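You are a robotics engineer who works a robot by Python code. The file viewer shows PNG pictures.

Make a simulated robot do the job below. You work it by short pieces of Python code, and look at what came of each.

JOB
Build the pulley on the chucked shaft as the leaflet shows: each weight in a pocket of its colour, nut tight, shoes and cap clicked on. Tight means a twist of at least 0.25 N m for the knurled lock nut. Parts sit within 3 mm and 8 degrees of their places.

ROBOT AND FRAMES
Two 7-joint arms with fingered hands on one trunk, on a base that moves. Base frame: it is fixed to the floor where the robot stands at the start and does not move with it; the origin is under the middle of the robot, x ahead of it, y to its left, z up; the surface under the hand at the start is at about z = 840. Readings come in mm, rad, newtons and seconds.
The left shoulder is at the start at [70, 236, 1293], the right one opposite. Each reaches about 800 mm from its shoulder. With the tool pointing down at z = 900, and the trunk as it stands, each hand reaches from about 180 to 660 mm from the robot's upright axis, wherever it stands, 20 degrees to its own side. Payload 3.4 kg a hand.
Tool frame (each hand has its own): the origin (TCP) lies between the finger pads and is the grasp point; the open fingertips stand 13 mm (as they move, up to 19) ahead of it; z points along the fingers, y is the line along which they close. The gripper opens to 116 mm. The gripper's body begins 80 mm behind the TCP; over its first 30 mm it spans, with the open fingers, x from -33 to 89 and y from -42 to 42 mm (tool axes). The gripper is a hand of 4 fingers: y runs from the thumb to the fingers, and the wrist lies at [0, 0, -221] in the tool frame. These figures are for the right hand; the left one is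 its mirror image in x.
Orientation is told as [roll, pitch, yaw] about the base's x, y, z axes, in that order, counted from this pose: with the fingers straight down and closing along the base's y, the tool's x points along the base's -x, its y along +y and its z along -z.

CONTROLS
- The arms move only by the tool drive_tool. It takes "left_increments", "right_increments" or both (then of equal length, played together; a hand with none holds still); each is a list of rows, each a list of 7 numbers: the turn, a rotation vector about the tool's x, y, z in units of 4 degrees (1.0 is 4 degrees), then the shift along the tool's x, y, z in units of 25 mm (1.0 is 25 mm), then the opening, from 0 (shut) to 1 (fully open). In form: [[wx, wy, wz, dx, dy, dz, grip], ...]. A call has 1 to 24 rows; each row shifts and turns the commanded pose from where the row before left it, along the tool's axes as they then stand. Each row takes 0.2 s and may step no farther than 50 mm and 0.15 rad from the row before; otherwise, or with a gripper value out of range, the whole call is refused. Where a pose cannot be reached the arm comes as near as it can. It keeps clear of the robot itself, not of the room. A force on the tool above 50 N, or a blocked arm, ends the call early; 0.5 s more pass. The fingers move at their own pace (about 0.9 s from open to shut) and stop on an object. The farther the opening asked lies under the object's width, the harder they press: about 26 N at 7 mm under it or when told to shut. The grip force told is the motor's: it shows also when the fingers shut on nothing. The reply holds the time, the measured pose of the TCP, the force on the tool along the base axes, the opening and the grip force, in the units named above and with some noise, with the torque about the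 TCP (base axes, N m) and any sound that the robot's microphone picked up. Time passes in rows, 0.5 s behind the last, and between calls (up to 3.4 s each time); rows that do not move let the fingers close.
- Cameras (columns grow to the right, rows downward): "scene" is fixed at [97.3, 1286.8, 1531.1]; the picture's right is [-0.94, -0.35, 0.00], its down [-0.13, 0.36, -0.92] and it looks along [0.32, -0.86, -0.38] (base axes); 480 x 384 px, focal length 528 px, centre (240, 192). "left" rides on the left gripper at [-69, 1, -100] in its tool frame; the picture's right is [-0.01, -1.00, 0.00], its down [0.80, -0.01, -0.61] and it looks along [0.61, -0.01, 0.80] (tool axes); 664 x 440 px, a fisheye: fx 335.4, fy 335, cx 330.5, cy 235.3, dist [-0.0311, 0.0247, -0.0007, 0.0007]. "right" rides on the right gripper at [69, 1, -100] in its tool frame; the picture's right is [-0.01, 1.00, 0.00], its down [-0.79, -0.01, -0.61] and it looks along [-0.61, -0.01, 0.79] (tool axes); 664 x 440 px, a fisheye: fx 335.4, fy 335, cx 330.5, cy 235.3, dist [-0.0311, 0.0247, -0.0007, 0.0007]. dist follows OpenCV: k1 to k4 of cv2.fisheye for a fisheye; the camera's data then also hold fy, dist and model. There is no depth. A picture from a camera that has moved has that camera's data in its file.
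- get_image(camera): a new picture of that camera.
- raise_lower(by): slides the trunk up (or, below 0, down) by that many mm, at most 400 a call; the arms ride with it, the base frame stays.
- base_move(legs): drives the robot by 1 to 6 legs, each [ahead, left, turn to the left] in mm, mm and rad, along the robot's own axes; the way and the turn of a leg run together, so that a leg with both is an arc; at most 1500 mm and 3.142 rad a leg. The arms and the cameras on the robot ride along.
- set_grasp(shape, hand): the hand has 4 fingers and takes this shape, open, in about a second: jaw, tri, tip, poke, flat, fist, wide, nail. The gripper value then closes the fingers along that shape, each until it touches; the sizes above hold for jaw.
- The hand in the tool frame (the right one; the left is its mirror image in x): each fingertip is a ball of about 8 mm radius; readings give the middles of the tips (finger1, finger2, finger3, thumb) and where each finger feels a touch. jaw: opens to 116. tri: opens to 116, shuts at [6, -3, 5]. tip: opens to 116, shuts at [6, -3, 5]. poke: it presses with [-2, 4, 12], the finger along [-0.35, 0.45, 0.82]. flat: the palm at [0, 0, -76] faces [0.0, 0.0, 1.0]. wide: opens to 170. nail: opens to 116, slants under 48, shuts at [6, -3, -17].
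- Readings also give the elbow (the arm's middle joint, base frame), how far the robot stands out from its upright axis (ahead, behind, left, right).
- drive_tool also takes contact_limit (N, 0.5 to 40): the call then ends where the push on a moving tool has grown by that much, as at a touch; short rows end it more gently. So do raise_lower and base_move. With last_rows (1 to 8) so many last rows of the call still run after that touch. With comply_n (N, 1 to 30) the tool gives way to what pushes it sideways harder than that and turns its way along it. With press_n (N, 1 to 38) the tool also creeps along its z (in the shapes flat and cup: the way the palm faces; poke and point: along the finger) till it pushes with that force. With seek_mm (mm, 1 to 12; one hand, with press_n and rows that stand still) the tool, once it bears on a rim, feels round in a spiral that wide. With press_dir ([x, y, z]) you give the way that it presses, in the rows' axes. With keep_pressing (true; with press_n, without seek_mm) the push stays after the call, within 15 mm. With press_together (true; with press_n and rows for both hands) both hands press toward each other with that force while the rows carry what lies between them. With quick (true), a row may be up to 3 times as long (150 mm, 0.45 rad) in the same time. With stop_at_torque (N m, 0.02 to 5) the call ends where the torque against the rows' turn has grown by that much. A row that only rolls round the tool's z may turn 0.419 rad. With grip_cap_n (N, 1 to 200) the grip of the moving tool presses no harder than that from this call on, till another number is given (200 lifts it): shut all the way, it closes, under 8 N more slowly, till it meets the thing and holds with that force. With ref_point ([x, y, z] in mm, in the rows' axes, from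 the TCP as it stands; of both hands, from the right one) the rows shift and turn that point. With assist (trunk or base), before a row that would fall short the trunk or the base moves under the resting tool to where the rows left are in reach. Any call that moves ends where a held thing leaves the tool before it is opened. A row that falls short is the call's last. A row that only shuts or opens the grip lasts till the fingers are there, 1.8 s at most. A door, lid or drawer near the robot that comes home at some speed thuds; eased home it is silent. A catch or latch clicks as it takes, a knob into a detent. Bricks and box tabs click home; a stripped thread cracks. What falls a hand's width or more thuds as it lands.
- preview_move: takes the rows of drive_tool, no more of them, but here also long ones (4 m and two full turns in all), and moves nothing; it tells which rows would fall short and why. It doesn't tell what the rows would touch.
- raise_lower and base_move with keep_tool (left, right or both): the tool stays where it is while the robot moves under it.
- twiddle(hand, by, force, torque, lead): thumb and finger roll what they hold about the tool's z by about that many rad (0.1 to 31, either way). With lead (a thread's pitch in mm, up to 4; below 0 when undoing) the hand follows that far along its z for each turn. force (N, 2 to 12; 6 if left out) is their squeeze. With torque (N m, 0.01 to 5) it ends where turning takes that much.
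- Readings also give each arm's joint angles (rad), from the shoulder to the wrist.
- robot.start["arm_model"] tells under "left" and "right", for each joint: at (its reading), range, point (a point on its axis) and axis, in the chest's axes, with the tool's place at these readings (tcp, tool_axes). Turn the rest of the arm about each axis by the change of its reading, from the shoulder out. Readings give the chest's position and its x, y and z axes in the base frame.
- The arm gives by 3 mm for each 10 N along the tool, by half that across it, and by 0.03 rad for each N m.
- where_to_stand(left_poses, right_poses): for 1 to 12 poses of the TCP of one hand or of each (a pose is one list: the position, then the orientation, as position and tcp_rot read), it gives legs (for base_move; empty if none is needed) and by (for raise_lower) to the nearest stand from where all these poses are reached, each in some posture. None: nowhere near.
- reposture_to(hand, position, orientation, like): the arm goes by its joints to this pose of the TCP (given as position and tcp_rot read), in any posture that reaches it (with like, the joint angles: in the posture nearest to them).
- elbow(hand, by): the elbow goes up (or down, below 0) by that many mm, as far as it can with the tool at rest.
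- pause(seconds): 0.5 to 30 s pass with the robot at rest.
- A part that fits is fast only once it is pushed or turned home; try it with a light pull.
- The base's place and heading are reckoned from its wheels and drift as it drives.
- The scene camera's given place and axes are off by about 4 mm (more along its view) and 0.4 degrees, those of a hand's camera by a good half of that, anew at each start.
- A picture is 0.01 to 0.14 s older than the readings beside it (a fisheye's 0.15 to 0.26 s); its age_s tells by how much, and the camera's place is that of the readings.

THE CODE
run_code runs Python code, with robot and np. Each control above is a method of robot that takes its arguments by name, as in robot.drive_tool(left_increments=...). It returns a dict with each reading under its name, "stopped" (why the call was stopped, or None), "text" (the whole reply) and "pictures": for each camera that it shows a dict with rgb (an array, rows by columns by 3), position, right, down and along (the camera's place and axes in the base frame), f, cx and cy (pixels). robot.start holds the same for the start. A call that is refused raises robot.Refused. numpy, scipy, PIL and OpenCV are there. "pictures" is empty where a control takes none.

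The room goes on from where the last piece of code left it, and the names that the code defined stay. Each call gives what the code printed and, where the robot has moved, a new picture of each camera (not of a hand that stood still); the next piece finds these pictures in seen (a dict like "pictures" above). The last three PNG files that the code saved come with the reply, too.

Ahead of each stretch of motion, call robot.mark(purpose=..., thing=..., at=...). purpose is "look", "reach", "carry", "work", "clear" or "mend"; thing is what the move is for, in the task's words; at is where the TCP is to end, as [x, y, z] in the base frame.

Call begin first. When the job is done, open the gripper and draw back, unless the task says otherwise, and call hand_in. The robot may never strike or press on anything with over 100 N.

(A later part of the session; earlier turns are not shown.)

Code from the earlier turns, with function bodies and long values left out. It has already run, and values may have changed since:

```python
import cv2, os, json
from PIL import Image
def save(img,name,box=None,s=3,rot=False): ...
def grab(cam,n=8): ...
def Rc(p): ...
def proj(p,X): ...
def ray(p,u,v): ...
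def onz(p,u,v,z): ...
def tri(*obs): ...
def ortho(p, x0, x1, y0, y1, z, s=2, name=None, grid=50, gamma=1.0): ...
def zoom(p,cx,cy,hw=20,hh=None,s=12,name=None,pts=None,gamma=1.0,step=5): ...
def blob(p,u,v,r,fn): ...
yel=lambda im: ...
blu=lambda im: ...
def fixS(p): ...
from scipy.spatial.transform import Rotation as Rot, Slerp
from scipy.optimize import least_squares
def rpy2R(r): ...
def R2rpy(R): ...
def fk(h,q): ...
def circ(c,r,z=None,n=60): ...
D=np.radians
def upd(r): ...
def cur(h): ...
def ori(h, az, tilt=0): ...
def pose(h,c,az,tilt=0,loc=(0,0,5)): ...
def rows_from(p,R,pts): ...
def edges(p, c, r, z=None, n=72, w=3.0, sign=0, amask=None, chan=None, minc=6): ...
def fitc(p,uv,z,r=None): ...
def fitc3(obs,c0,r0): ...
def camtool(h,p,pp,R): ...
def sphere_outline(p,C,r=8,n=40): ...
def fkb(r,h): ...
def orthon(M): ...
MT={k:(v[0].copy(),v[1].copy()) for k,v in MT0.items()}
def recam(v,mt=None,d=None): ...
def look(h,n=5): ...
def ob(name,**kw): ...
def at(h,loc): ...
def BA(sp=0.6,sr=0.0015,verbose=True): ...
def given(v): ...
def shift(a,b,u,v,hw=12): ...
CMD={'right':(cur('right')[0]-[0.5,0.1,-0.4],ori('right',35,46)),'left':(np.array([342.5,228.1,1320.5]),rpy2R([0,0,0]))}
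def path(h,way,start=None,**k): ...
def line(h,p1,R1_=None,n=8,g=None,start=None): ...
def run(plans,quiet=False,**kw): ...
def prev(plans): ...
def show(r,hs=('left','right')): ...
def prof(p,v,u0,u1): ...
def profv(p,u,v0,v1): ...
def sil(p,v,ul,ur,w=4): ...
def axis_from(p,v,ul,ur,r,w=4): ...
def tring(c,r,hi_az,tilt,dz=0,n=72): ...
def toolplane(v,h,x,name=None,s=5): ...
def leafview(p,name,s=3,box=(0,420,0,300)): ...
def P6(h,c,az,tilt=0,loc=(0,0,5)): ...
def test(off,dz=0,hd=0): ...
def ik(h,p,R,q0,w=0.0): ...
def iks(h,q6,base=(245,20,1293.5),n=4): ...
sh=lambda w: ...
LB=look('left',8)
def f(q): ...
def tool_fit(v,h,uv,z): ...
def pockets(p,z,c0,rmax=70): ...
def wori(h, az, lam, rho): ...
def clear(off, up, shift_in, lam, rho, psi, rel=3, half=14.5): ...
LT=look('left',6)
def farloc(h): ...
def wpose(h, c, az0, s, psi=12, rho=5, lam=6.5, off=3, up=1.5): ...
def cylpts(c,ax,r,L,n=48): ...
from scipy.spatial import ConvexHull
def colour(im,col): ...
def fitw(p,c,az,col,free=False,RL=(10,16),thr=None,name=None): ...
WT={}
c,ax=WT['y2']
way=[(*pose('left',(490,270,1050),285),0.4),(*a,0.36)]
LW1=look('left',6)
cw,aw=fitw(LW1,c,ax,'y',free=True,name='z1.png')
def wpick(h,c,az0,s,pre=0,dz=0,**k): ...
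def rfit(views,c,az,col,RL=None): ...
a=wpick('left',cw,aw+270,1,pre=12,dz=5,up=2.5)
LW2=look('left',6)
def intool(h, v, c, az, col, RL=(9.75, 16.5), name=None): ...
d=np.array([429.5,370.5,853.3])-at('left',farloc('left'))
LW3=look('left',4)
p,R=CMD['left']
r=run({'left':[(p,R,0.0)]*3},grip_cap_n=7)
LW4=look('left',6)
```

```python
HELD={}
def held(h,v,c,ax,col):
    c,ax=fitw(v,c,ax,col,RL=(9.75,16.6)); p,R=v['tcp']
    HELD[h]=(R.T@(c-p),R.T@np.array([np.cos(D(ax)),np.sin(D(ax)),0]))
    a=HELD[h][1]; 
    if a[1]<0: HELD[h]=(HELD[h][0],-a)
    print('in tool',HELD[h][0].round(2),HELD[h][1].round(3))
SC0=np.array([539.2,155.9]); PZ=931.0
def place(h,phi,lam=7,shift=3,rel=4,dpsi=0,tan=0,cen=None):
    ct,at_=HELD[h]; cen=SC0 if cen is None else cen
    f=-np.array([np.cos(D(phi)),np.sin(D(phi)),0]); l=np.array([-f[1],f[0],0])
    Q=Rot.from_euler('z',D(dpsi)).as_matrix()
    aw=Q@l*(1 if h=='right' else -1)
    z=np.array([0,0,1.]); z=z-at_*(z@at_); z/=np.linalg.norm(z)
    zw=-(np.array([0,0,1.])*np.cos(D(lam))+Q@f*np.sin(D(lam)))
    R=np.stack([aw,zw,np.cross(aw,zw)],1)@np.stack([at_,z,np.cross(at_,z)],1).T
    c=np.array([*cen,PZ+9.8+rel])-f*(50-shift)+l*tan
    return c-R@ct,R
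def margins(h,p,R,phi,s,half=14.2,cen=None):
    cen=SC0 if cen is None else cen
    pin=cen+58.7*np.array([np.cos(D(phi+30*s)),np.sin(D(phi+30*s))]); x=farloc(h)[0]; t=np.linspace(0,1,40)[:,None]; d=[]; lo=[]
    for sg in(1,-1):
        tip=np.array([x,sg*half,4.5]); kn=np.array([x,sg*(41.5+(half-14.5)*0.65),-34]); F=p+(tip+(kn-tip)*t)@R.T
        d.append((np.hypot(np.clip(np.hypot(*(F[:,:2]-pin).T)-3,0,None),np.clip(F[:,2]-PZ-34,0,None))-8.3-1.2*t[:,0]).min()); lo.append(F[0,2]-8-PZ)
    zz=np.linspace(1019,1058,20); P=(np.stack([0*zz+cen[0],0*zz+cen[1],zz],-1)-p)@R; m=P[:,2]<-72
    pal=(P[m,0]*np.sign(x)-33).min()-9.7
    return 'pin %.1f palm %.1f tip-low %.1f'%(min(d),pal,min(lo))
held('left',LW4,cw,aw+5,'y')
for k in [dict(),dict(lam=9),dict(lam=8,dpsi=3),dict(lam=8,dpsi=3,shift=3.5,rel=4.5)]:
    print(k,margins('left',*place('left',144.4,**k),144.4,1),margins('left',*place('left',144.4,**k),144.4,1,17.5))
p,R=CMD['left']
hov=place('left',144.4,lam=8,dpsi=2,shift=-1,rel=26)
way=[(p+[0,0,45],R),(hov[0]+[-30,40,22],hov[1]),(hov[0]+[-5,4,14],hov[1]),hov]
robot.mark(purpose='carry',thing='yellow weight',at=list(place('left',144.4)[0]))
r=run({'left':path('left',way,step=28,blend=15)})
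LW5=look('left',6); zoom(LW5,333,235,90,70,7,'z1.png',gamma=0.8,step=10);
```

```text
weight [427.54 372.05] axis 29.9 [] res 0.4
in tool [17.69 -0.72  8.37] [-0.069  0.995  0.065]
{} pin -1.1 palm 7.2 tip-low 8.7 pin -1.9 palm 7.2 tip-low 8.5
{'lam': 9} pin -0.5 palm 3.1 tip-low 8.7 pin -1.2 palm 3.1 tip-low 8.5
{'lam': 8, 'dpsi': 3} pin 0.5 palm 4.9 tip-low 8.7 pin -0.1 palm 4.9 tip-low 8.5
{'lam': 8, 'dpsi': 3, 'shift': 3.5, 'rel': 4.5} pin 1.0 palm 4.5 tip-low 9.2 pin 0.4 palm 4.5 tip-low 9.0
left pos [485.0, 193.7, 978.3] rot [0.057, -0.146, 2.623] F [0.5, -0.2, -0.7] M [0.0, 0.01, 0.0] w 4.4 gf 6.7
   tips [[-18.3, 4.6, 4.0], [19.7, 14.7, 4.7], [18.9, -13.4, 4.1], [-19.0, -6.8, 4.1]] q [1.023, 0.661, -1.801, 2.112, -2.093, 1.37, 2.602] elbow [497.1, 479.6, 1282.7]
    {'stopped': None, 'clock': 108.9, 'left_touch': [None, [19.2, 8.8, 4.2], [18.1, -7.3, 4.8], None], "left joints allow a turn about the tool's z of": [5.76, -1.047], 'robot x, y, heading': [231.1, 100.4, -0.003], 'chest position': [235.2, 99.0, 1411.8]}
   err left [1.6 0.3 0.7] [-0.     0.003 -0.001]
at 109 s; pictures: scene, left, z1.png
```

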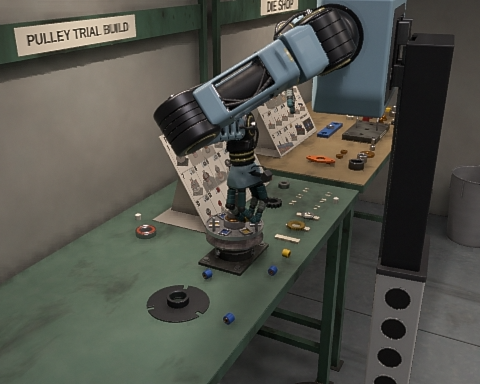

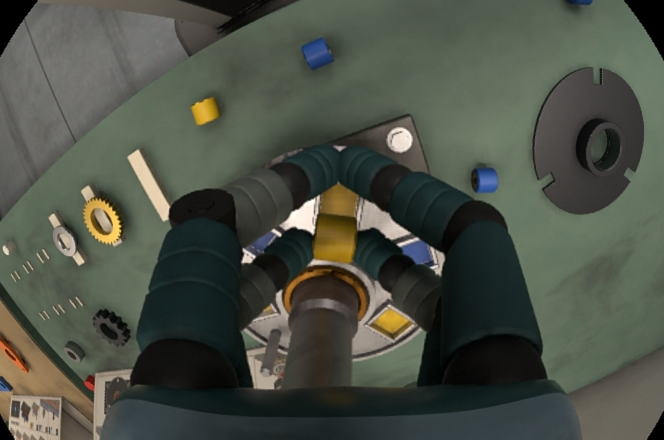

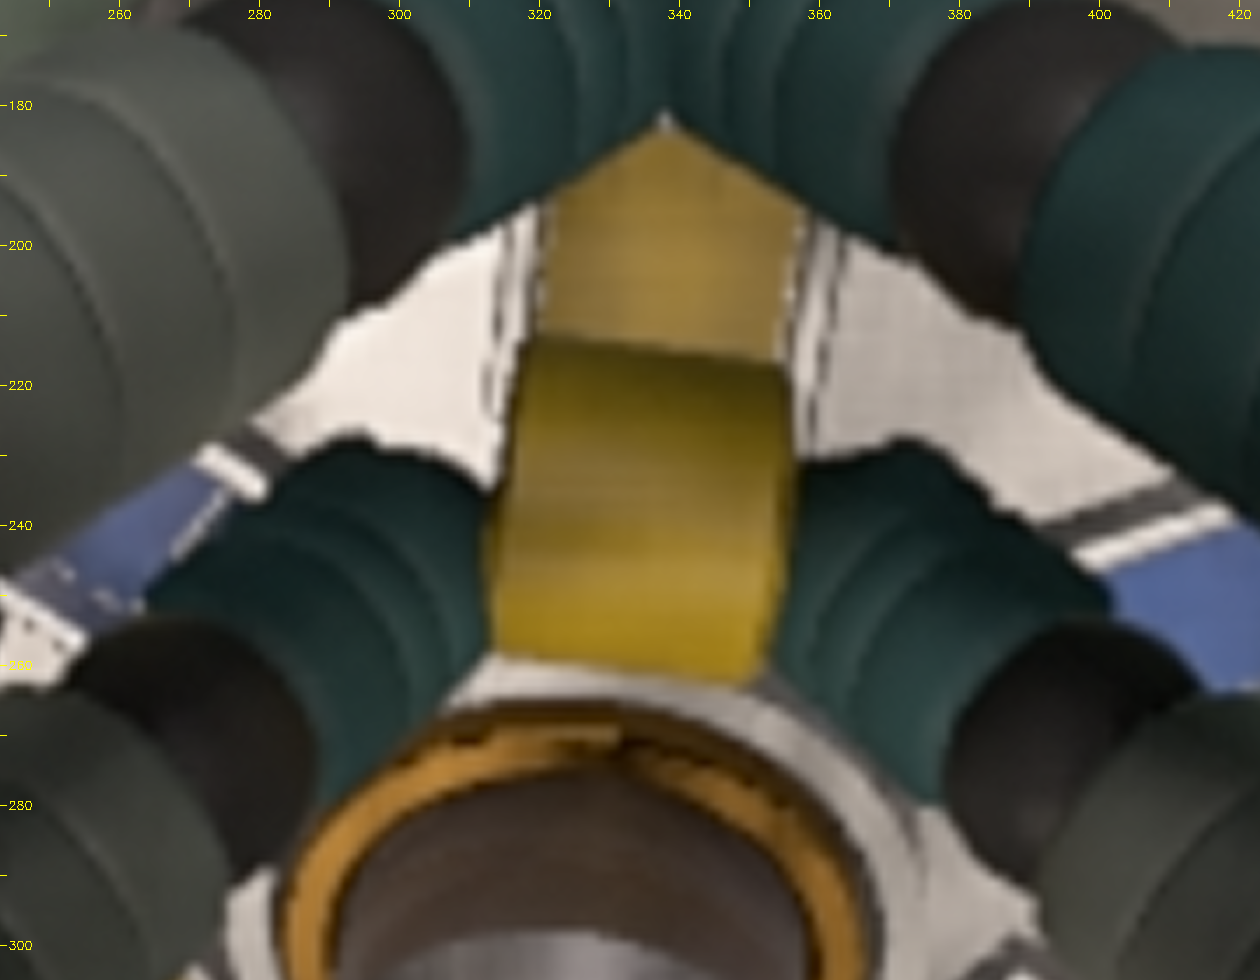

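```python
def pocket_view(v,h,phi,name=None,cen=None,z=936.0,s=14):
    # picture of the plane of the pocket's rim; columns: tangential (left of the look direction is left), rows: radial
    cen=SC0 if cen is None else cen
    f=-np.array([np.cos(D(phi)),np.sin(D(phi)),0]); l=np.array([-f[1],f[0],0]); c=np.array([*cen,z])-50*f
    T,Rr=np.meshgrid(np.arange(30,-30,-1/s),np.arange(30,-25,-1/s))
    uv=proj(v,c+T[...,None]*l+Rr[...,None]*f).astype(np.float32)
    im=cv2.remap(v['f32'].astype(np.float32),uv[...,0],uv[...,1],cv2.INTER_CUBIC); raw=im.copy(); im=np.clip(im,0,255).astype(np.uint8)
    P=lambda t,r:(int(round((30-t)*s)),int(round((30-r)*s)))
    for t in(-9.9,9.9): 
        for r_ in np.arange(-12,13,2): cv2.circle(im,P(t,r_),1,(255,0,255),-1)
    for r_ in(-11.9,11.9):
        for t in np.arange(-8,9,2): cv2.circle(im,P(t,r_),1,(255,0,255),-1)
    for t in range(-25,26,5): cv2.line(im,(P(t,0)[0],0),(P(t,0)[0],8),(255,255,0),1); cv2.putText(im,str(t),(P(t,0)[0]-8,20),0,0.4,(255,255,0),1)
    for r_ in range(-20,26,5): cv2.putText(im,str(r_),(2,P(0,r_)[1]+4),0,0.4,(255,255,0),1)
    if h in HELD:
        p,R=v['tcp']; cr=p+R@HELD[h][0]-c; a=R@HELD[h][1]; a=a*np.sign(a@l)
        print('roller: tan %.2f inward %.2f rel %.2f yaw %.1f tilt %.1f'%(cr@l,cr@f,cr[2]+z-PZ-9.8,-np.degrees(np.arcsin(a@f)),np.degrees(np.arcsin(a[2]))))
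    if name: Image.fromarray(im).save(name)
    return raw
raw=pocket_view(LW5,'left',144.4,'z1.png')
c=np.array([*SC0,950.]); uv=edges(LW5,c,22,w=2.5,chan=(1,0,-1),sign=-1,amask=lambda a:50<a<240); print(fitc(LW5,uv,950,22))
c=np.array([*SC0,968.]); uv=edges(LW5,c,18,w=2.5,amask=lambda a:70<a<220,minc=2); print(fitc(LW5,uv,968,18))
```

```text
roller: tan 1.09 inward 0.10 rel 26.62 yaw 1.9 tilt -0.1
(array([540.5 , 157.07,  22.  ]), np.float64(0.24), 36)
(array([540.73, 156.92,  18.  ]), np.float64(0.1), 24)
at 109 s; pictures: z1.png
```

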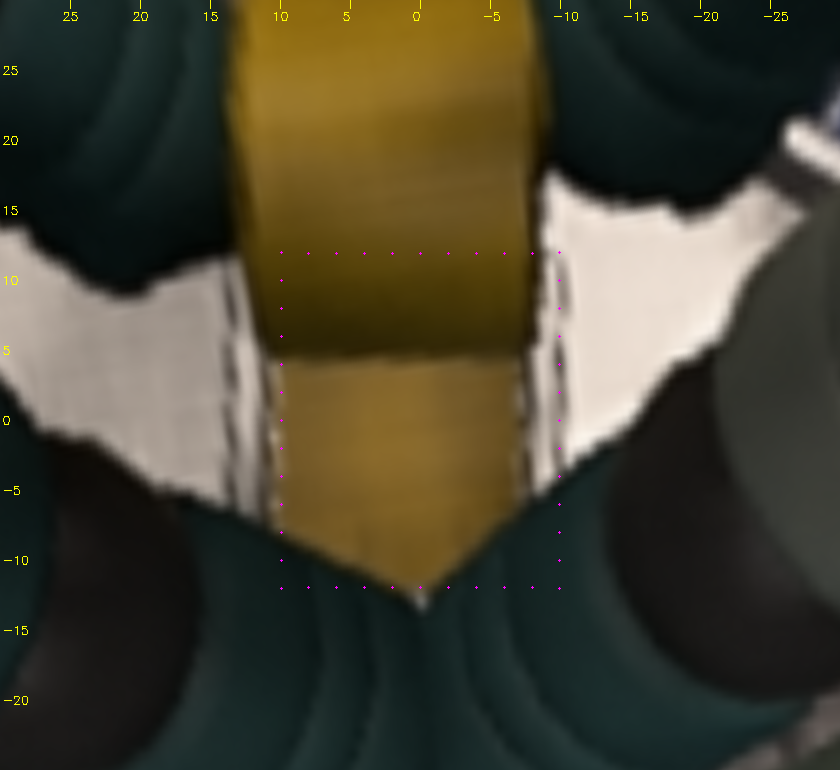

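```python
def ft(phi):
    f=-np.array([np.cos(D(phi)),np.sin(D(phi)),0]); return f,np.array([-f[1],f[0],0])
f,l=ft(144.4); p,R=CMD['left']
p1=p+3.6*f+0.6*l+[0,0,-8]; p2=p1+[0,0,-15.5]
pts=line('left',p1,n=2); pts+=line('left',p2,n=7,start=pts[-1][:2])
r=run({'left':pts},contact_limit=2)
LW6=look('left',6); pocket_view(LW6,'left',144.4,'z1.png',cen=np.array([540.6,157.0])); RB1=look('right',6); zoom(RB1,345,105,45,45,10,'z2.png',gamma=0.8);
```

```text
left pos [487.6, 191.7, 955.4] rot [0.057, -0.147, 2.621] F [1.0, -0.4, 0.1] M [-0.01, -0.05, 0.0] w 4.4 gf 7.0
   tips [[-18.3, 4.6, 4.0], [19.7, 14.7, 4.7], [18.9, -13.4, 4.1], [-19.0, -6.8, 4.1]] q [0.986, 0.634, -1.817, 2.035, -2.126, 1.328, 2.578] elbow [494.4, 474.9, 1273.5]
    {'stopped': None, 'clock': 111.2, 'left_touch': [None, [18.8, 9.5, 4.2], [18.4, -8.0, 4.8], None], "left joints allow a turn about the tool's z of": [5.76, -1.047], 'robot x, y, heading': [231.1, 100.4, -0.003], 'chest position': [235.2, 98.9, 1411.8]}
   err left [ 0.9 -0.1  1.3] [ 0.     0.003 -0.003]
roller: tan -0.76 inward 2.87 rel 3.71 yaw 1.8 tilt -0.1
at 111 s; pictures: scene, left, z1.png, z2.png
```

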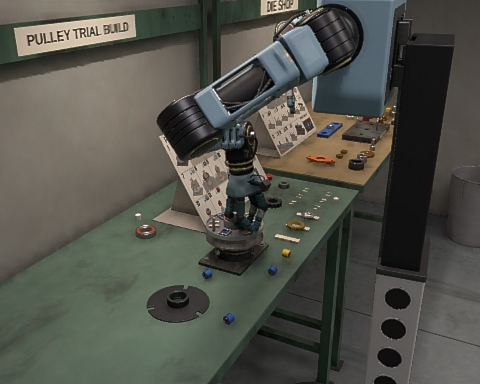

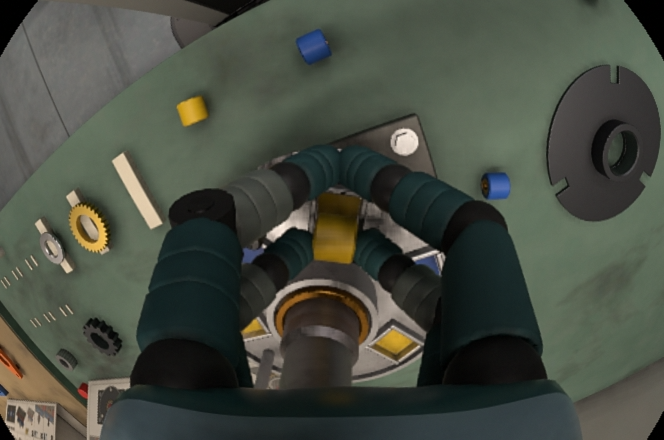

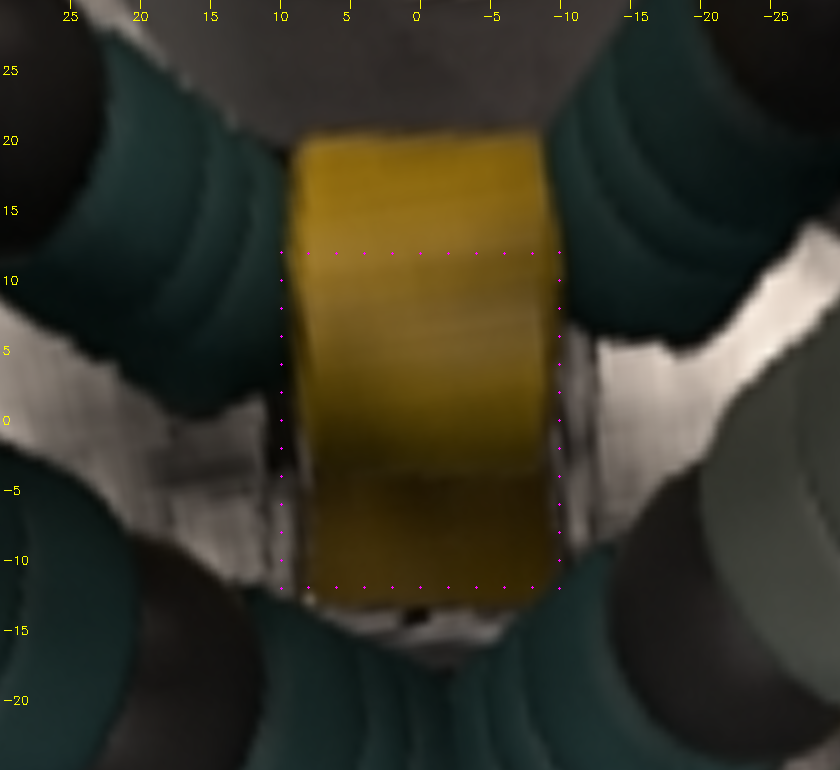

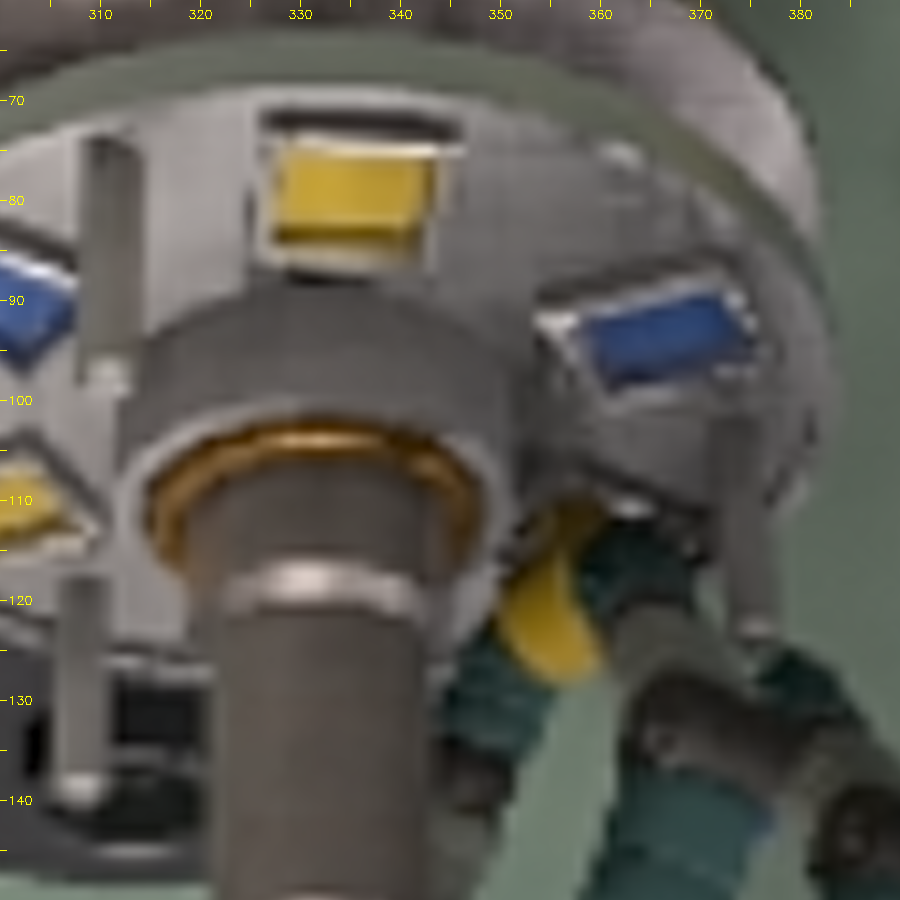

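```python
p,R=CMD['left']
r=run({'left':line('left',p+[0,0,-2.5]-0.4*f,n=3)},contact_limit=1.8)
p,R=CMD['left']
robot.mark(purpose='clear',thing='yellow weight',at=list(p+[0,0,45]))
r=run({'left':[(p,R,0.17),(p,R,0.17)]+line('left',p+[0,0,22],n=3,start=(p,R),g=0.17)[:0]})
LW7=look('left',6); pocket_view(LW7,'none',144.4,'z1.png',cen=np.array([540.6,157.0]));
```

```text
left pos [487.5, 194.2, 953.9] rot [0.057, -0.147, 2.621] F [-0.5, -0.1, 0.5] M [-0.02, -0.02, 0.0] w 4.4 gf 7.1
   tips [[-18.3, 4.6, 4.0], [19.7, 14.7, 4.7], [18.9, -13.4, 4.1], [-19.0, -6.8, 4.1]] q [0.981, 0.634, -1.819, 2.03, -2.129, 1.323, 2.576] elbow [495.6, 475.3, 1274.1]
    {'stopped': None, 'clock': 112.1, 'left_touch': [None, [18.5, 9.0, 3.3], [17.9, -7.6, 5.2], None], "left joints allow a turn about the tool's z of": [5.76, -1.047], 'robot x, y, heading': [231.1, 100.4, -0.003], 'chest position': [235.2, 99.0, 1411.8]}
   err left [1.1 2.1 2.3] [ 0.     0.003 -0.003]
left pos [487.5, 194.4, 953.8] rot [0.06, -0.148, 2.623] F [0.0, 0.4, 0.8] M [0.04, 0.01, -0.04] w 20.1 gf 0.1
   tips [[-18.9, 17.4, 4.9], [18.4, 18.0, 3.7], [19.2, -18.3, 3.7], [-19.6, -18.0, 4.6]] q [0.981, 0.634, -1.819, 2.03, -2.129, 1.323, 2.574] elbow [494.8, 478.0, 1270.5]
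    {'stopped': None, 'clock': 113.0, 'left_mean force': [-0.01, 0.23, 0.08], 'right_mean force': [-0.03, 0.04, -0.01], "left joints allow a turn about the tool's z of": [5.76, -1.047], 'robot x, y, heading': [231.1, 100.4, -0.003], 'chest position': [235.2, 99.0, 1411.8]}
   err left [1.1 2.3 2.2] [-0.002  0.006 -0.001]
at 113 s; pictures: scene, left, z1.png
```

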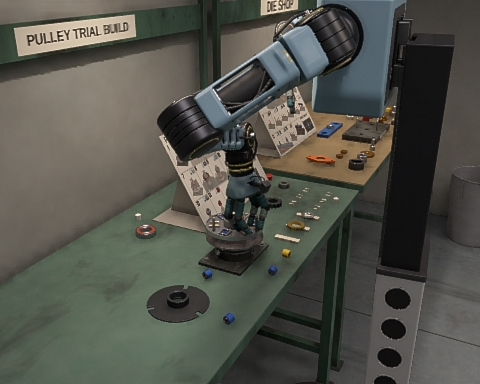

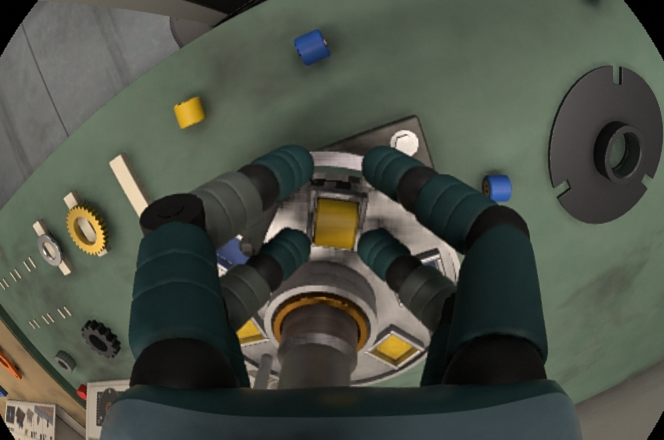

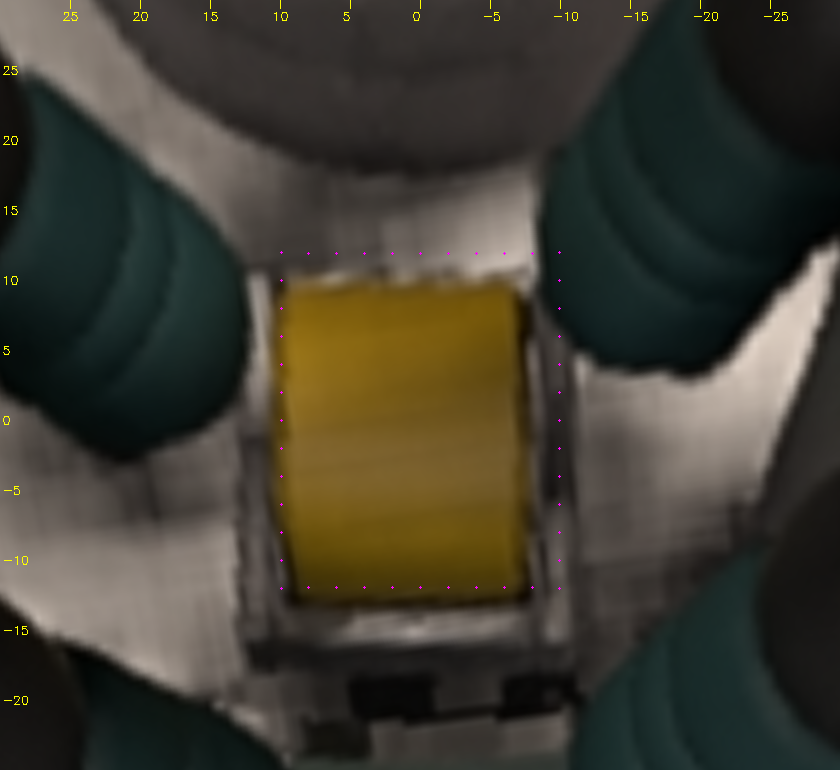

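```python
c,ax=fitw(LW4,WT['b2'][0]+[2,0,0],69,'b',RL=(9.75,16.6))
def to_hover(h,c,az0,s,mids,thing,pre=6,dz=26,g=0.3,**k):
    p,R=CMD[h]; a=wpick(h,c,az0,s,pre=pre,dz=dz,up=2,**k)
    robot.mark(purpose='reach',thing=thing,at=list(wpick(h,c,az0,s,pre=pre,up=2,**k)[0]))
    r=run({h:path(h,list(mids)+[(*a,g)],step=35,blend=15)}); return look(h,6)
p,R=CMD['left']
LW1=to_hover('left',c,ax+270,-1,[(p+[0,0,30]-2*f,R,0.17),(p+[-25,60,45],R,0.25)],'blue weight')
cw,aw=fitw(LW1,c,ax,'b',RL=(9.75,16.6),name='z1.png')
```

```text
weight [447.19 423.13] axis 74.6 [] res 0.2
left pos [435.5, 431.1, 888.5] rot [-0.065, -0.221, 2.665] F [-0.3, -0.3, -0.5] M [0.02, 0.01, 0.0] w 33.5 gf 0.0
   tips [[-18.9, 25.4, 5.7], [18.3, 25.1, 4.9], [18.3, -24.2, 5.0], [-18.9, -25.5, 4.8]] q [0.904, 1.223, -2.025, 2.025, -2.349, 1.021, 2.251] elbow [388.2, 583.0, 1328.2]
    {'stopped': None, 'clock': 116.4, "left joints allow a turn about the tool's z of": [5.411, -0.698], 'robot x, y, heading': [231.1, 100.4, -0.003], 'chest position': [235.6, 99.2, 1411.4]}
   err left [1.  1.1 1.4] [ 0.001  0.006 -0.004]
weight [448.8  424.41] axis 73.7 [] res 0.19
at 116 s; pictures: scene, left, z1.png
```

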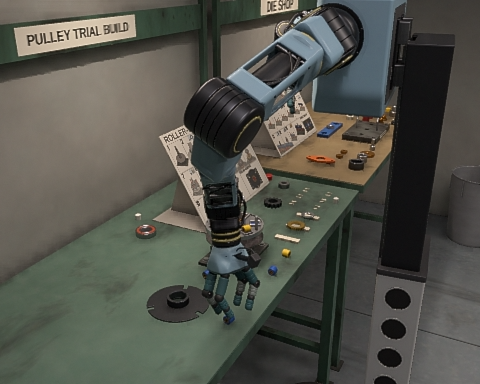

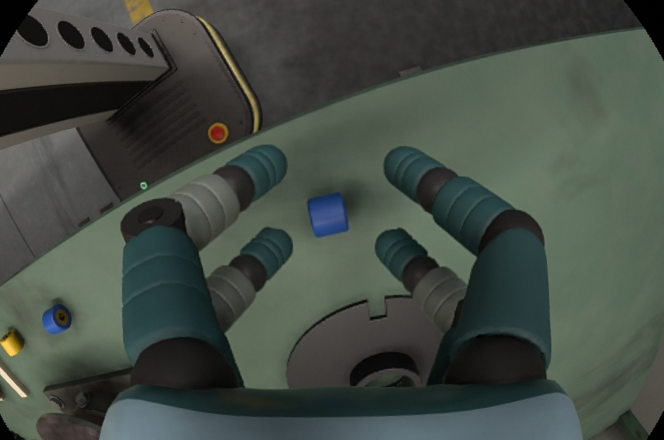

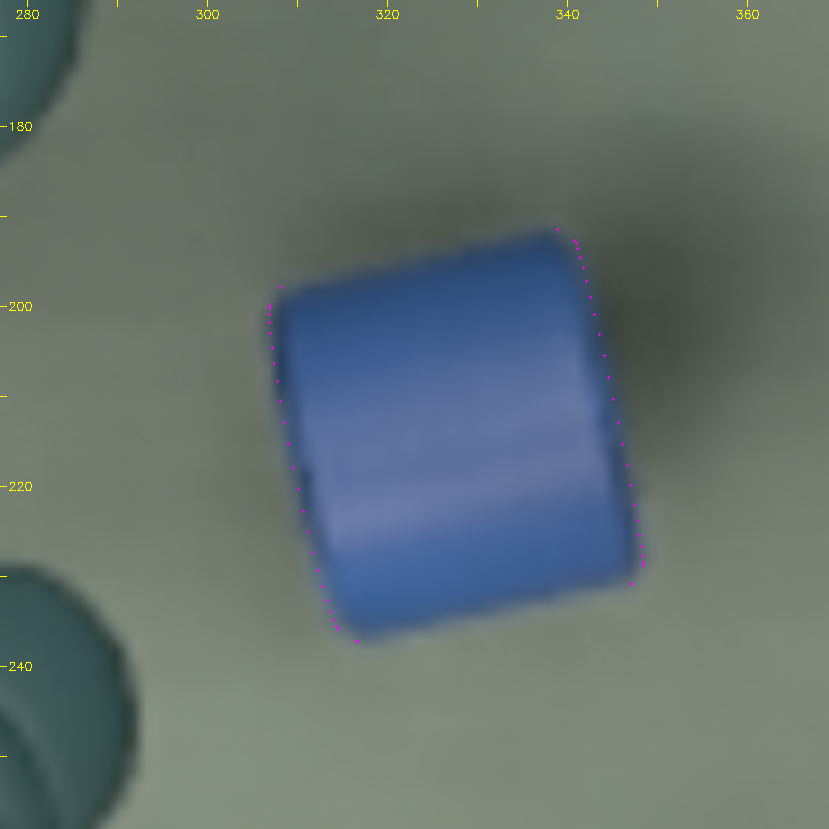

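```python
def pick_weight(h,c,ax,az0,s,col,pre=6,**k):
    e=cur(h)[0]-CMD[h][0]
    a=wpick(h,c,az0,s,pre=pre,up=2,**k); a=(a[0]-e,a[1])
    pts=line(h,a[0]+[0,0,9],a[1],n=2,g=0.24); pts+=[(*x[:2],0.24) for x in line(h,a[0],n=3,start=pts[-1][:2])]
    r=run({h:pts},contact_limit=3,quiet=True)
    v=look(h,4); c2,ax2=fitw(v,c,ax,col,RL=(9.75,16.6)); want=wpick(h,c2,az0,s,pre=pre,up=2,**k)[0]; d=want-cur(h)[0]; print('stop',r['stopped'],'left to go',d.round(1))
    p,R=CMD[h]
    if r['stopped']: d[2]=0.5
    if np.linalg.norm(d)>5: raise Exception('off')
    pts=[(p+d,R,0.24)] if np.linalg.norm(d)>1.3 else []
    p=p+d if pts else p
    r=run({h:pts+[(p,R,0.0)]*2},grip_cap_n=7)
    v=look(h,6); held(h,v,c2,ax2,col); return v
def carry_weight(h,phi,s,mids,thing,lam=8,**k):
    p,R=CMD[h]; hov=place(h,phi,lam=lam,dpsi=2*s,shift=-1,rel=26); f,l=ft(phi)
    print(margins(h,*place(h,phi,lam=lam,dpsi=2*s,shift=3.2),phi,s))
    robot.mark(purpose='carry',thing=thing,at=list(place(h,phi)[0]))
    way=list(mids)+[(hov[0]-30*f+[0,0,24],hov[1]),(hov[0]-4*f+[0,0,12],hov[1]),hov]
    r=run({h:path(h,way,step=30,blend=15)})
    v=look(h,6); pocket_view(v,h,phi,'z1.png')
    c=np.array([*SC0,968.]); uv=edges(v,c,18,w=3,amask=lambda a:abs((a-phi+180)%360-180)<70,minc=2); q=fitc(v,uv,968,18); d=q[0][:2]-SC0
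    print('shaft',q,'tan %.2f inward %.2f'%(d@l[:2],d@f[:2])); return v
LW4=pick_weight('left',cw,aw,aw+270,-1,'b')
zoom(LW4,333,235,70,55,6,'z2.png',gamma=0.7,step=10);
p,R=CMD['left']
LW5=carry_weight('left',84.4,-1,[(p+[0,0,50],R)],'blue weight')
```

```text
weight [447.63 425.97] axis 74.1 [] res 0.34
stop None left to go [-1.3  1.7 -0.6]
left pos [435.1, 433.5, 860.7] rot [-0.068, -0.218, 2.653] F [-0.9, 0.5, -0.6] M [0.02, -0.02, 0.0] w 0.6 gf 7.6
   tips [[-19.5, 6.3, 5.0], [19.3, 16.1, 4.4], [18.4, -14.0, 4.2], [-18.2, -5.1, 5.5]] q [0.852, 1.154, -2.025, 1.92, -2.374, 0.963, 2.258] elbow [396.5, 576.4, 1314.2]
    {'stopped': None, 'clock': 120.5, 'left_mean force': [0.05, -0.07, 0.18], 'left_touch': [None, [18.5, 10.0, 4.6], [18.6, -8.2, 4.1], None], 'right_mean force': [0.18, 0.01, 0.45], "left joints allow a turn about the tool's z of": [5.411, -0.873], 'robot x, y, heading': [231.1, 100.4, -0.003], 'chest position': [235.7, 99.3, 1411.4]}
   err left [1.3 1.4 1.5] [ 0.002  0.001 -0.002]
weight [448.55 425.75] axis 68.1 [] res 0.47
in tool [17.25  0.94  6.06] [ 0.103  0.991 -0.09 ]
pin 1.3 palm 3.7 tip-low 6.1
left pos [549.1, 222.3, 976.5] rot [-0.069, -0.147, 1.334] F [-0.4, -0.2, -0.4] M [-0.02, 0.03, 0.0] w 0.6 gf 6.9
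   tips [[-19.5, 6.3, 5.0], [19.3, 16.1, 4.4], [18.4, -14.0, 4.2], [-18.2, -5.1, 5.5]] q [1.206, 0.63, -1.979, 2.094, -2.271, 1.354, 1.421] elbow [519.6, 475.8, 1312.0]
    {'stopped': None, 'clock': 124.8, 'left_touch': [None, [18.3, 9.4, 5.6], [18.4, -7.0, 2.9], None], "left joints allow a turn about the tool's z of": [4.712, -2.269], 'robot x, y, heading': [231.1, 100.4, -0.003], 'chest position': [236.2, 98.3, 1410.6]}
   err left [0.7 0.1 1.1] [0.    0.007 0.001]
roller: tan 0.62 inward -1.11 rel 27.12 yaw -1.9 tilt -0.4
shaft (array([541.16, 169.49,  18.  ]), np.float64(7.6), 26) tan 0.62 inward -13.72
at 125 s; pictures: scene, left, z2.png, z1.png
```

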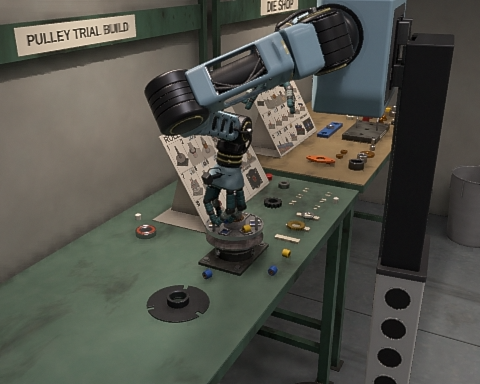

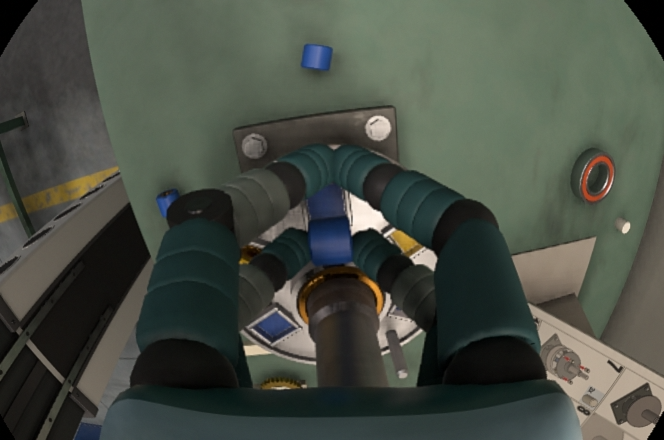

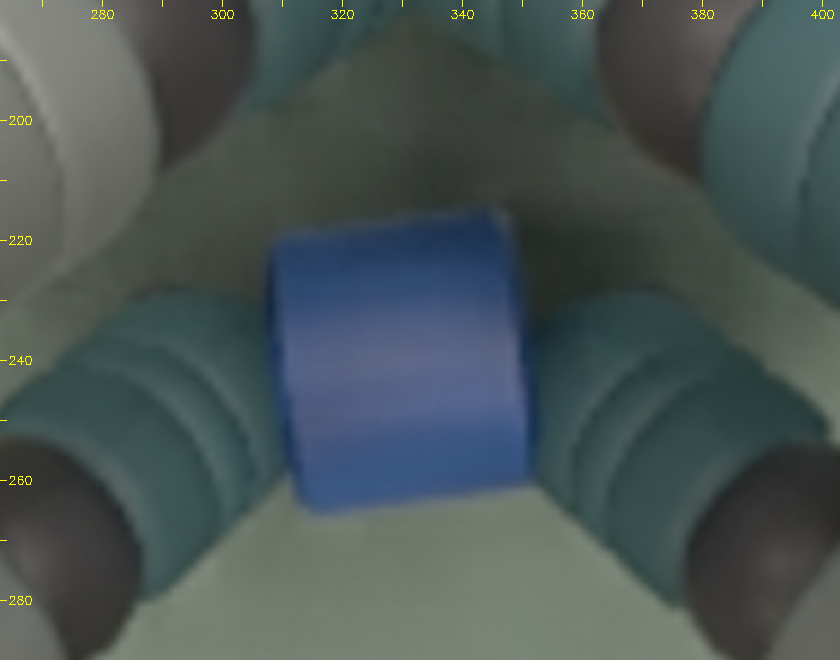

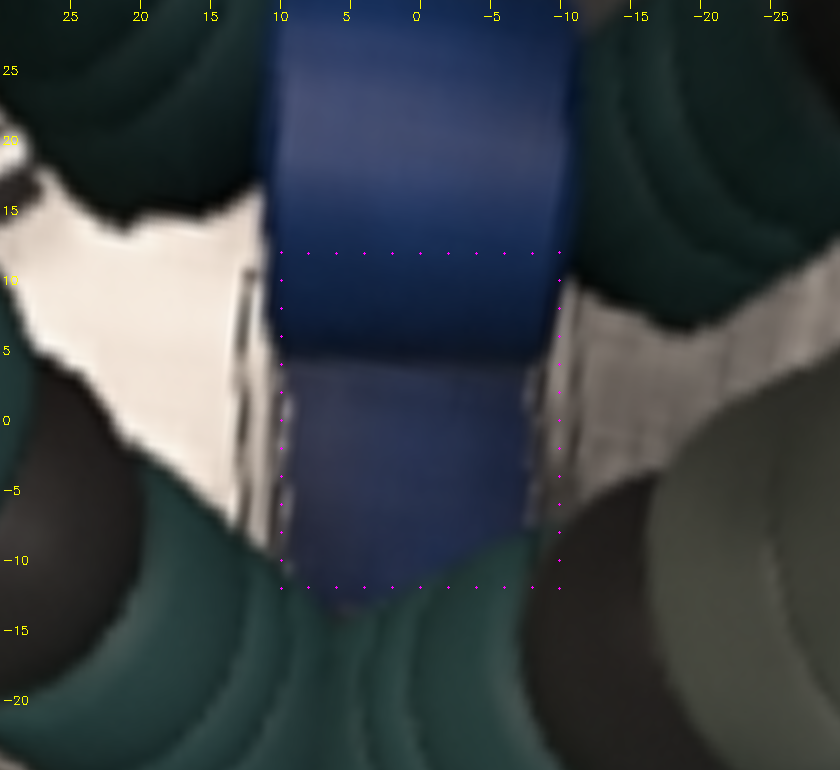

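```python
def fitc(p,uv,z,r=None,c0=None):
    X=np.array([onz(p,u,v,z)[:2] for u,v in uv])
    if c0 is None:
        A=np.c_[2*X,np.ones(len(X))]; c0=np.linalg.lstsq(A,(X**2).sum(1),rcond=None)[0][:2]
    f=lambda q:np.hypot(*(X-q[:2]).T)-(q[2] if r is None else r)
    s=least_squares(f,[*c0[:2],r or np.hypot(*(X-c0[:2]).T).mean()],loss='cauchy',f_scale=0.3)
    return s.x.round(2),np.median(abs(s.fun)).round(2),len(X)
def shaft_seen(v,phi):
    f,l=ft(phi); c=np.array([*SC0,968.]); uv=edges(v,c,18,w=3.5,amask=lambda a:abs((a-phi+180)%360-180)<70,minc=2); q=fitc(v,uv,968,18,SC0)
    c=np.array([*SC0,950.]); uv=edges(v,c,22,w=3,chan=(1,0,-1),sign=-1,amask=lambda a:abs((a-phi+180)%360-180)<110); q2=fitc(v,uv,950,22,SC0)
    for x in(q,q2): d=x[0][:2]-SC0; print('shaft',x,'tan %.2f inward %.2f'%(d@l[:2],d@f[:2]))
    return (q[0][:2]+q2[0][:2])/2
def lower_weight(h,v,phi,tan,cen,shift=2.8,rel=3.2):
    f,l=ft(phi); p,R=v['tcp']; cr=p+R@HELD[h][0]-(np.array([*SC0,0])-50*f)
    d=(tan-cr@l)*l+((cen-SC0)@f[:2]+shift-cr@f)*f; dz=PZ+9.8+rel-cr[2]; print('move',d.round(1),round(dz,1))
    p,R=CMD[h]; p1=p+d+[0,0,-8]
    pts=line(h,p1,n=2); pts+=line(h,p+d+[0,0,dz],n=7,start=pts[-1][:2])
    r=run({h:pts},contact_limit=2)
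    v=look(h,6); pocket_view(v,h,phi,'z1.png'); return v
cen=shaft_seen(LW5,84.4)
LW6=lower_weight('left',LW5,84.4,0.9,cen if np.linalg.norm(cen-SC0)<3 else SC0)
```

```text
shaft (array([539.59, 155.92,  18.  ]), np.float64(0.2), 24) tan 0.39 inward -0.06
shaft (array([539.45, 157.02,  22.  ]), np.float64(0.3), 34) tan 0.14 inward -1.14
move [-0.  -3.3  0. ] -23.9
left pos [549.6, 220.5, 952.8] rot [-0.069, -0.147, 1.334] F [0.8, 0.0, -0.5] M [0.02, 0.0, 0.02] w 0.6 gf 7.3
   tips [[-19.5, 6.3, 5.0], [19.3, 16.1, 4.4], [18.4, -14.0, 4.2], [-18.2, -5.1, 5.5]] q [1.159, 0.599, -1.995, 2.025, -2.311, 1.316, 1.421] elbow [516.4, 468.3, 1302.6]
    {'stopped': None, 'clock': 127.3, 'left_touch': [None, [17.4, 10.0, 4.6], [19.6, -8.1, 3.9], None], "left joints allow a turn about the tool's z of": [4.712, -2.094], 'robot x, y, heading': [231.1, 100.4, -0.003], 'chest position': [236.2, 98.2, 1410.6]}
   err left [1.2 1.6 1.3] [0.    0.007 0.001]
roller: tan 1.29 inward 0.63 rel 3.42 yaw -1.9 tilt -0.4
at 127 s; pictures: scene, left, z1.png
```

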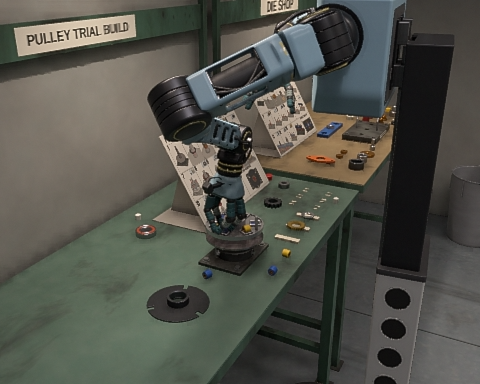

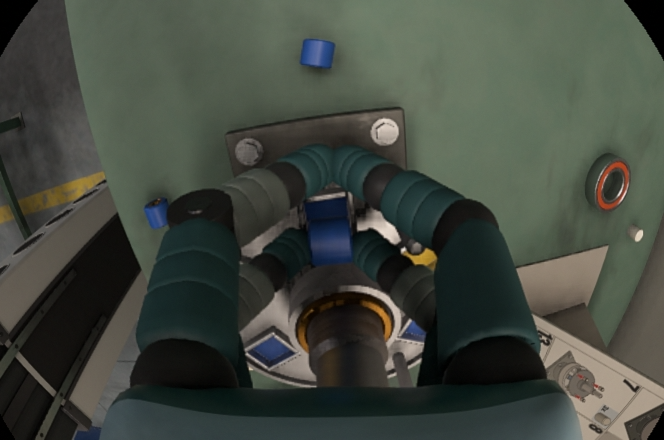

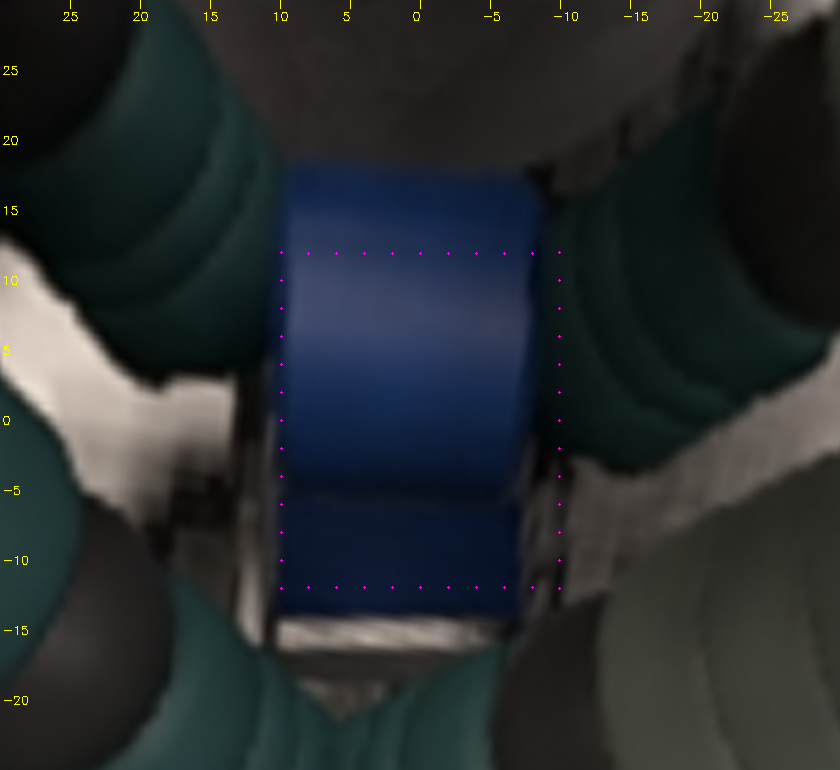

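```python
def release_weight(h,phi,thing):
    p,R=CMD[h]; robot.mark(purpose='clear',thing=thing,at=list(p+[0,0,35]))
    r=run({h:[(p+[0,0,-0.8],R,0.0),(p+[0,0,-0.8],R,0.17),(p+[0,0,-0.8],R,0.17)]},quiet=True); print(r['stopped'],r[h+'_wrist_force'],r.get(h+'_touch'))
    v=look(h,6); HELD.pop(h,None); pocket_view(v,h,phi,'z2.png'); return v
c,ax=fitw(LW6,WT['b3'][0],73,'b',RL=(9.75,16.6))
LW7=release_weight('left',84.4,'blue weight')
p,R=CMD['left']; f,l=ft(84.4)
LW1=to_hover('left',c,ax+90,-1,[(p+[0,0,35]-2*f,R,0.17),(*pose('left',(558,272,990),215),0.2),(*wpick('left',c+[0,12,0],ax+90,-1,pre=6,dz=85,rho=10,psi=11),0.24)],'blue weight',g=0.24,rho=10,psi=11,dz=45)
cw,aw=fitw(LW1,c,ax,'b',RL=(9.75,16.6),name='z1.png')
```

```text
weight [561.82 279.9 ] axis 67.4 [] res 0.2
None [-1.3, -0.6, -0.8] None
left pos [574.7, 272.9, 907.9] rot [-0.156, -0.213, -0.574] F [-1.1, -0.3, 0.2] M [0.01, 0.01, -0.01] w 27.3 gf 0.1
   tips [[-19.0, 20.8, 5.4], [19.8, 21.6, 4.7], [18.9, -21.8, 5.5], [-17.8, -22.2, 3.7]] q [1.208, 0.915, -2.154, 1.915, -2.239, 0.623, -0.831] elbow [468.8, 536.5, 1326.4]
    {'stopped': None, 'clock': 132.9, "left joints allow a turn about the tool's z of": [2.443, -4.189], 'robot x, y, heading': [231.1, 100.4, -0.003], 'chest position': [235.2, 98.9, 1408.8]}
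   err left [0.6 0.7 1.8] [ 0.002  0.001 -0.004]
weight [561.68 280.21] axis 66.0 [] res 0.32
at 133 s; pictures: scene, left, z2.png, z1.png
```

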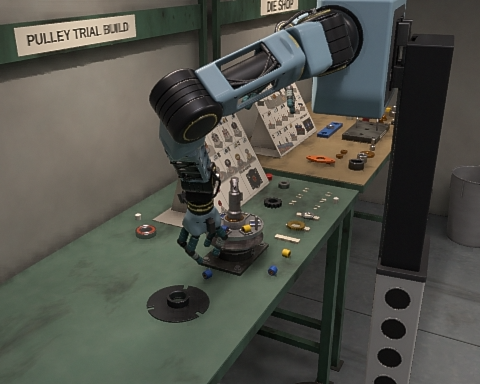

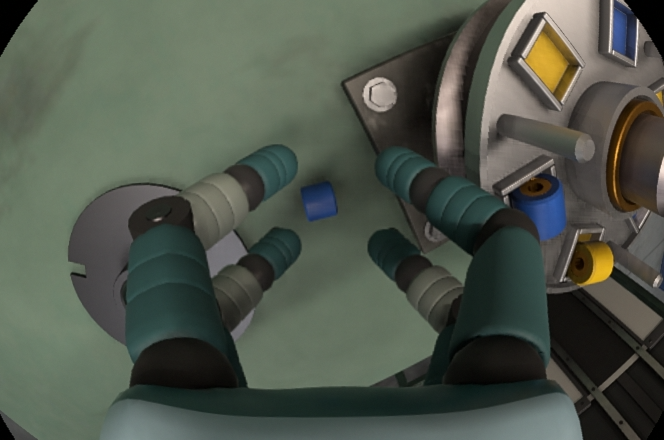

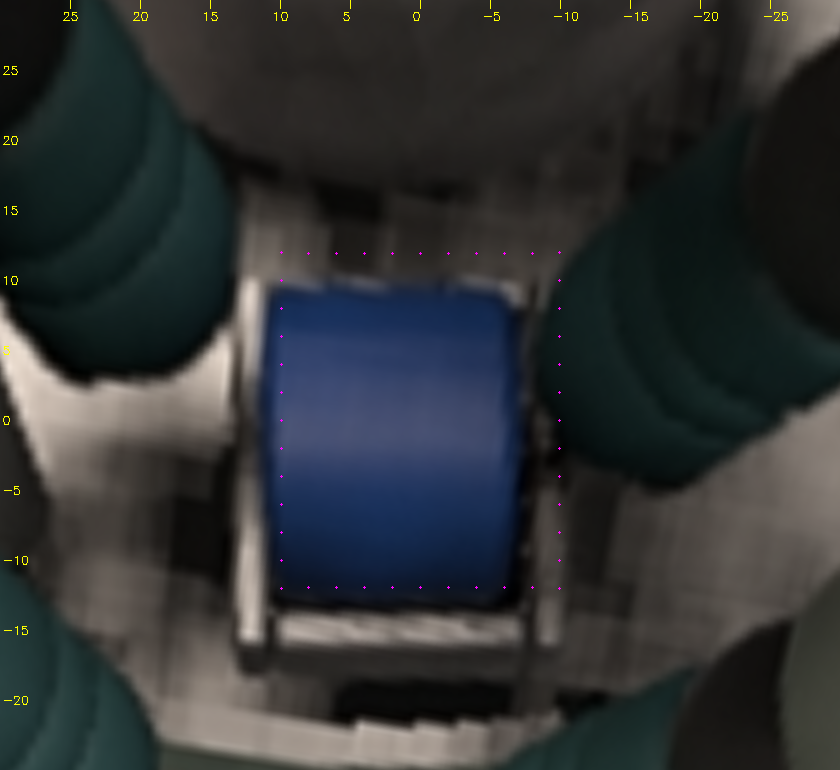

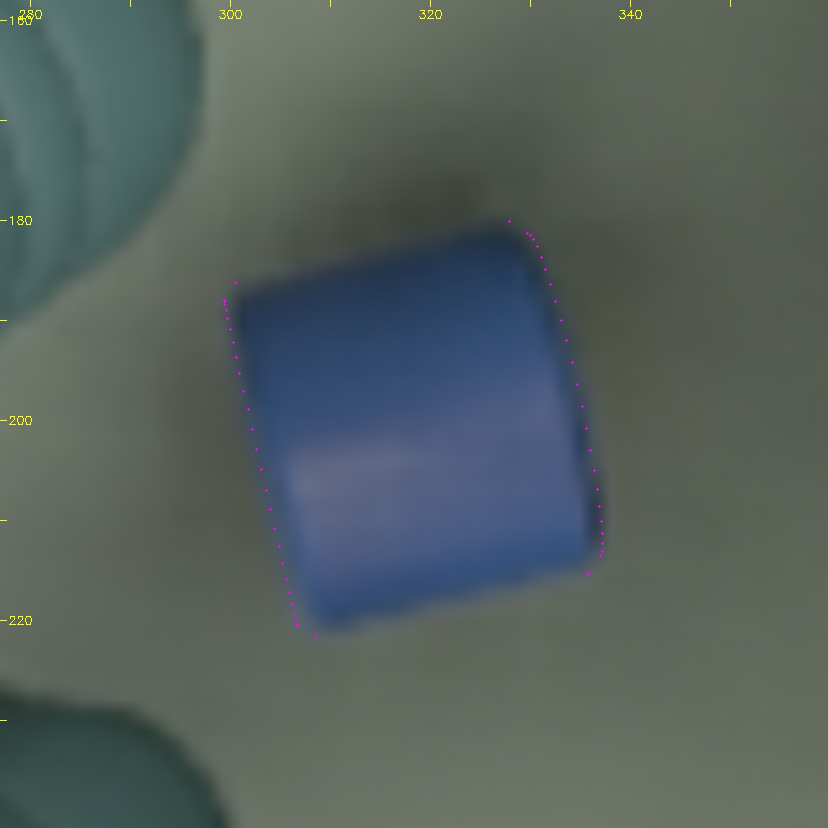

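```python
def finger_pts(half_far,half_near=None,h='left'):
    out=[];rad=[]; t=np.linspace(0,1,15)[:,None]; xf=farloc(h)[0]
    for x,hf in((xf,half_far),(-xf,half_near or half_far)):
        for sg in(1,-1):
            tip=np.array([x,sg*hf,4.5]); kn=np.array([x,sg*(41.5+(hf-14.5)*0.6),-34]); ba=np.array([x,sg*27,-78])
            out+=[tip+(kn-tip)*t,kn+(ba-kn)*t]; rad+=[8.3+1.2*t[:,0],10+0*t[:,0]]
    return np.vstack(out),np.concatenate(rad)
def rim_clear(h,p,R,half):
    F,rad=finger_pts(half,h=h); F=p+F@R.T; rr=np.hypot(*(F[:,:2]-SC0).T)
    return min((np.hypot(np.clip(rr-72.8,0,None),np.clip(np.abs(F[:,2]-zc)-hh,0,None))-rad).min() for zc,hh in((890,4),(926,8)))
for rho,psi in((10,11),(12,9),(13,8)):
    print(rho,psi,[round(float(rim_clear('left',*wpick('left',cw,aw+90,-1,pre=6,up=2,dz=dz,rho=rho,psi=psi),21.5)),1) for dz in(45,35,25,15,5,0)])
```

```text
10 11 [3.3, -0.3, -2.3, -2.3, 0.9, 1.6]
12 9 [5.8, 2.4, 0.0, 0.0, 2.0, 4.1]
13 8 [7.1, 3.8, 1.3, 1.3, 2.8, 5.4]
at 133 s; pictures: none, as the robot has not moved
```

```python
for pre,rho,psi in((22,6,11),(22,8,11),(28,7,11)):
    a=wpick('left',cw,aw+90,-1,pre=pre,up=3,rho=rho,psi=psi); F,_=finger_pts(21.5)
    print(pre,rho,psi,[round(float(rim_clear('left',*wpick('left',cw,aw+90,-1,pre=pre,up=3,dz=dz,rho=rho,psi=psi),21.5)),1) for dz in(45,35,25,15,5,0)],'low',((a[0]+F@a[1].T)[:,2].min()-8).round(1))
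```

```text
22 6 11 [4.1, 0.7, -1.6, -1.6, 1.2, 2.3] low 844.1
22 8 11 [5.6, 2.4, 0.0, 0.0, 1.7, 4.0] low 843.4
28 7 11 [6.3, 3.3, 1.4, 1.4, 3.3, 4.7] low 843.8
at 133 s; pictures: none, as the robot has not moved
```

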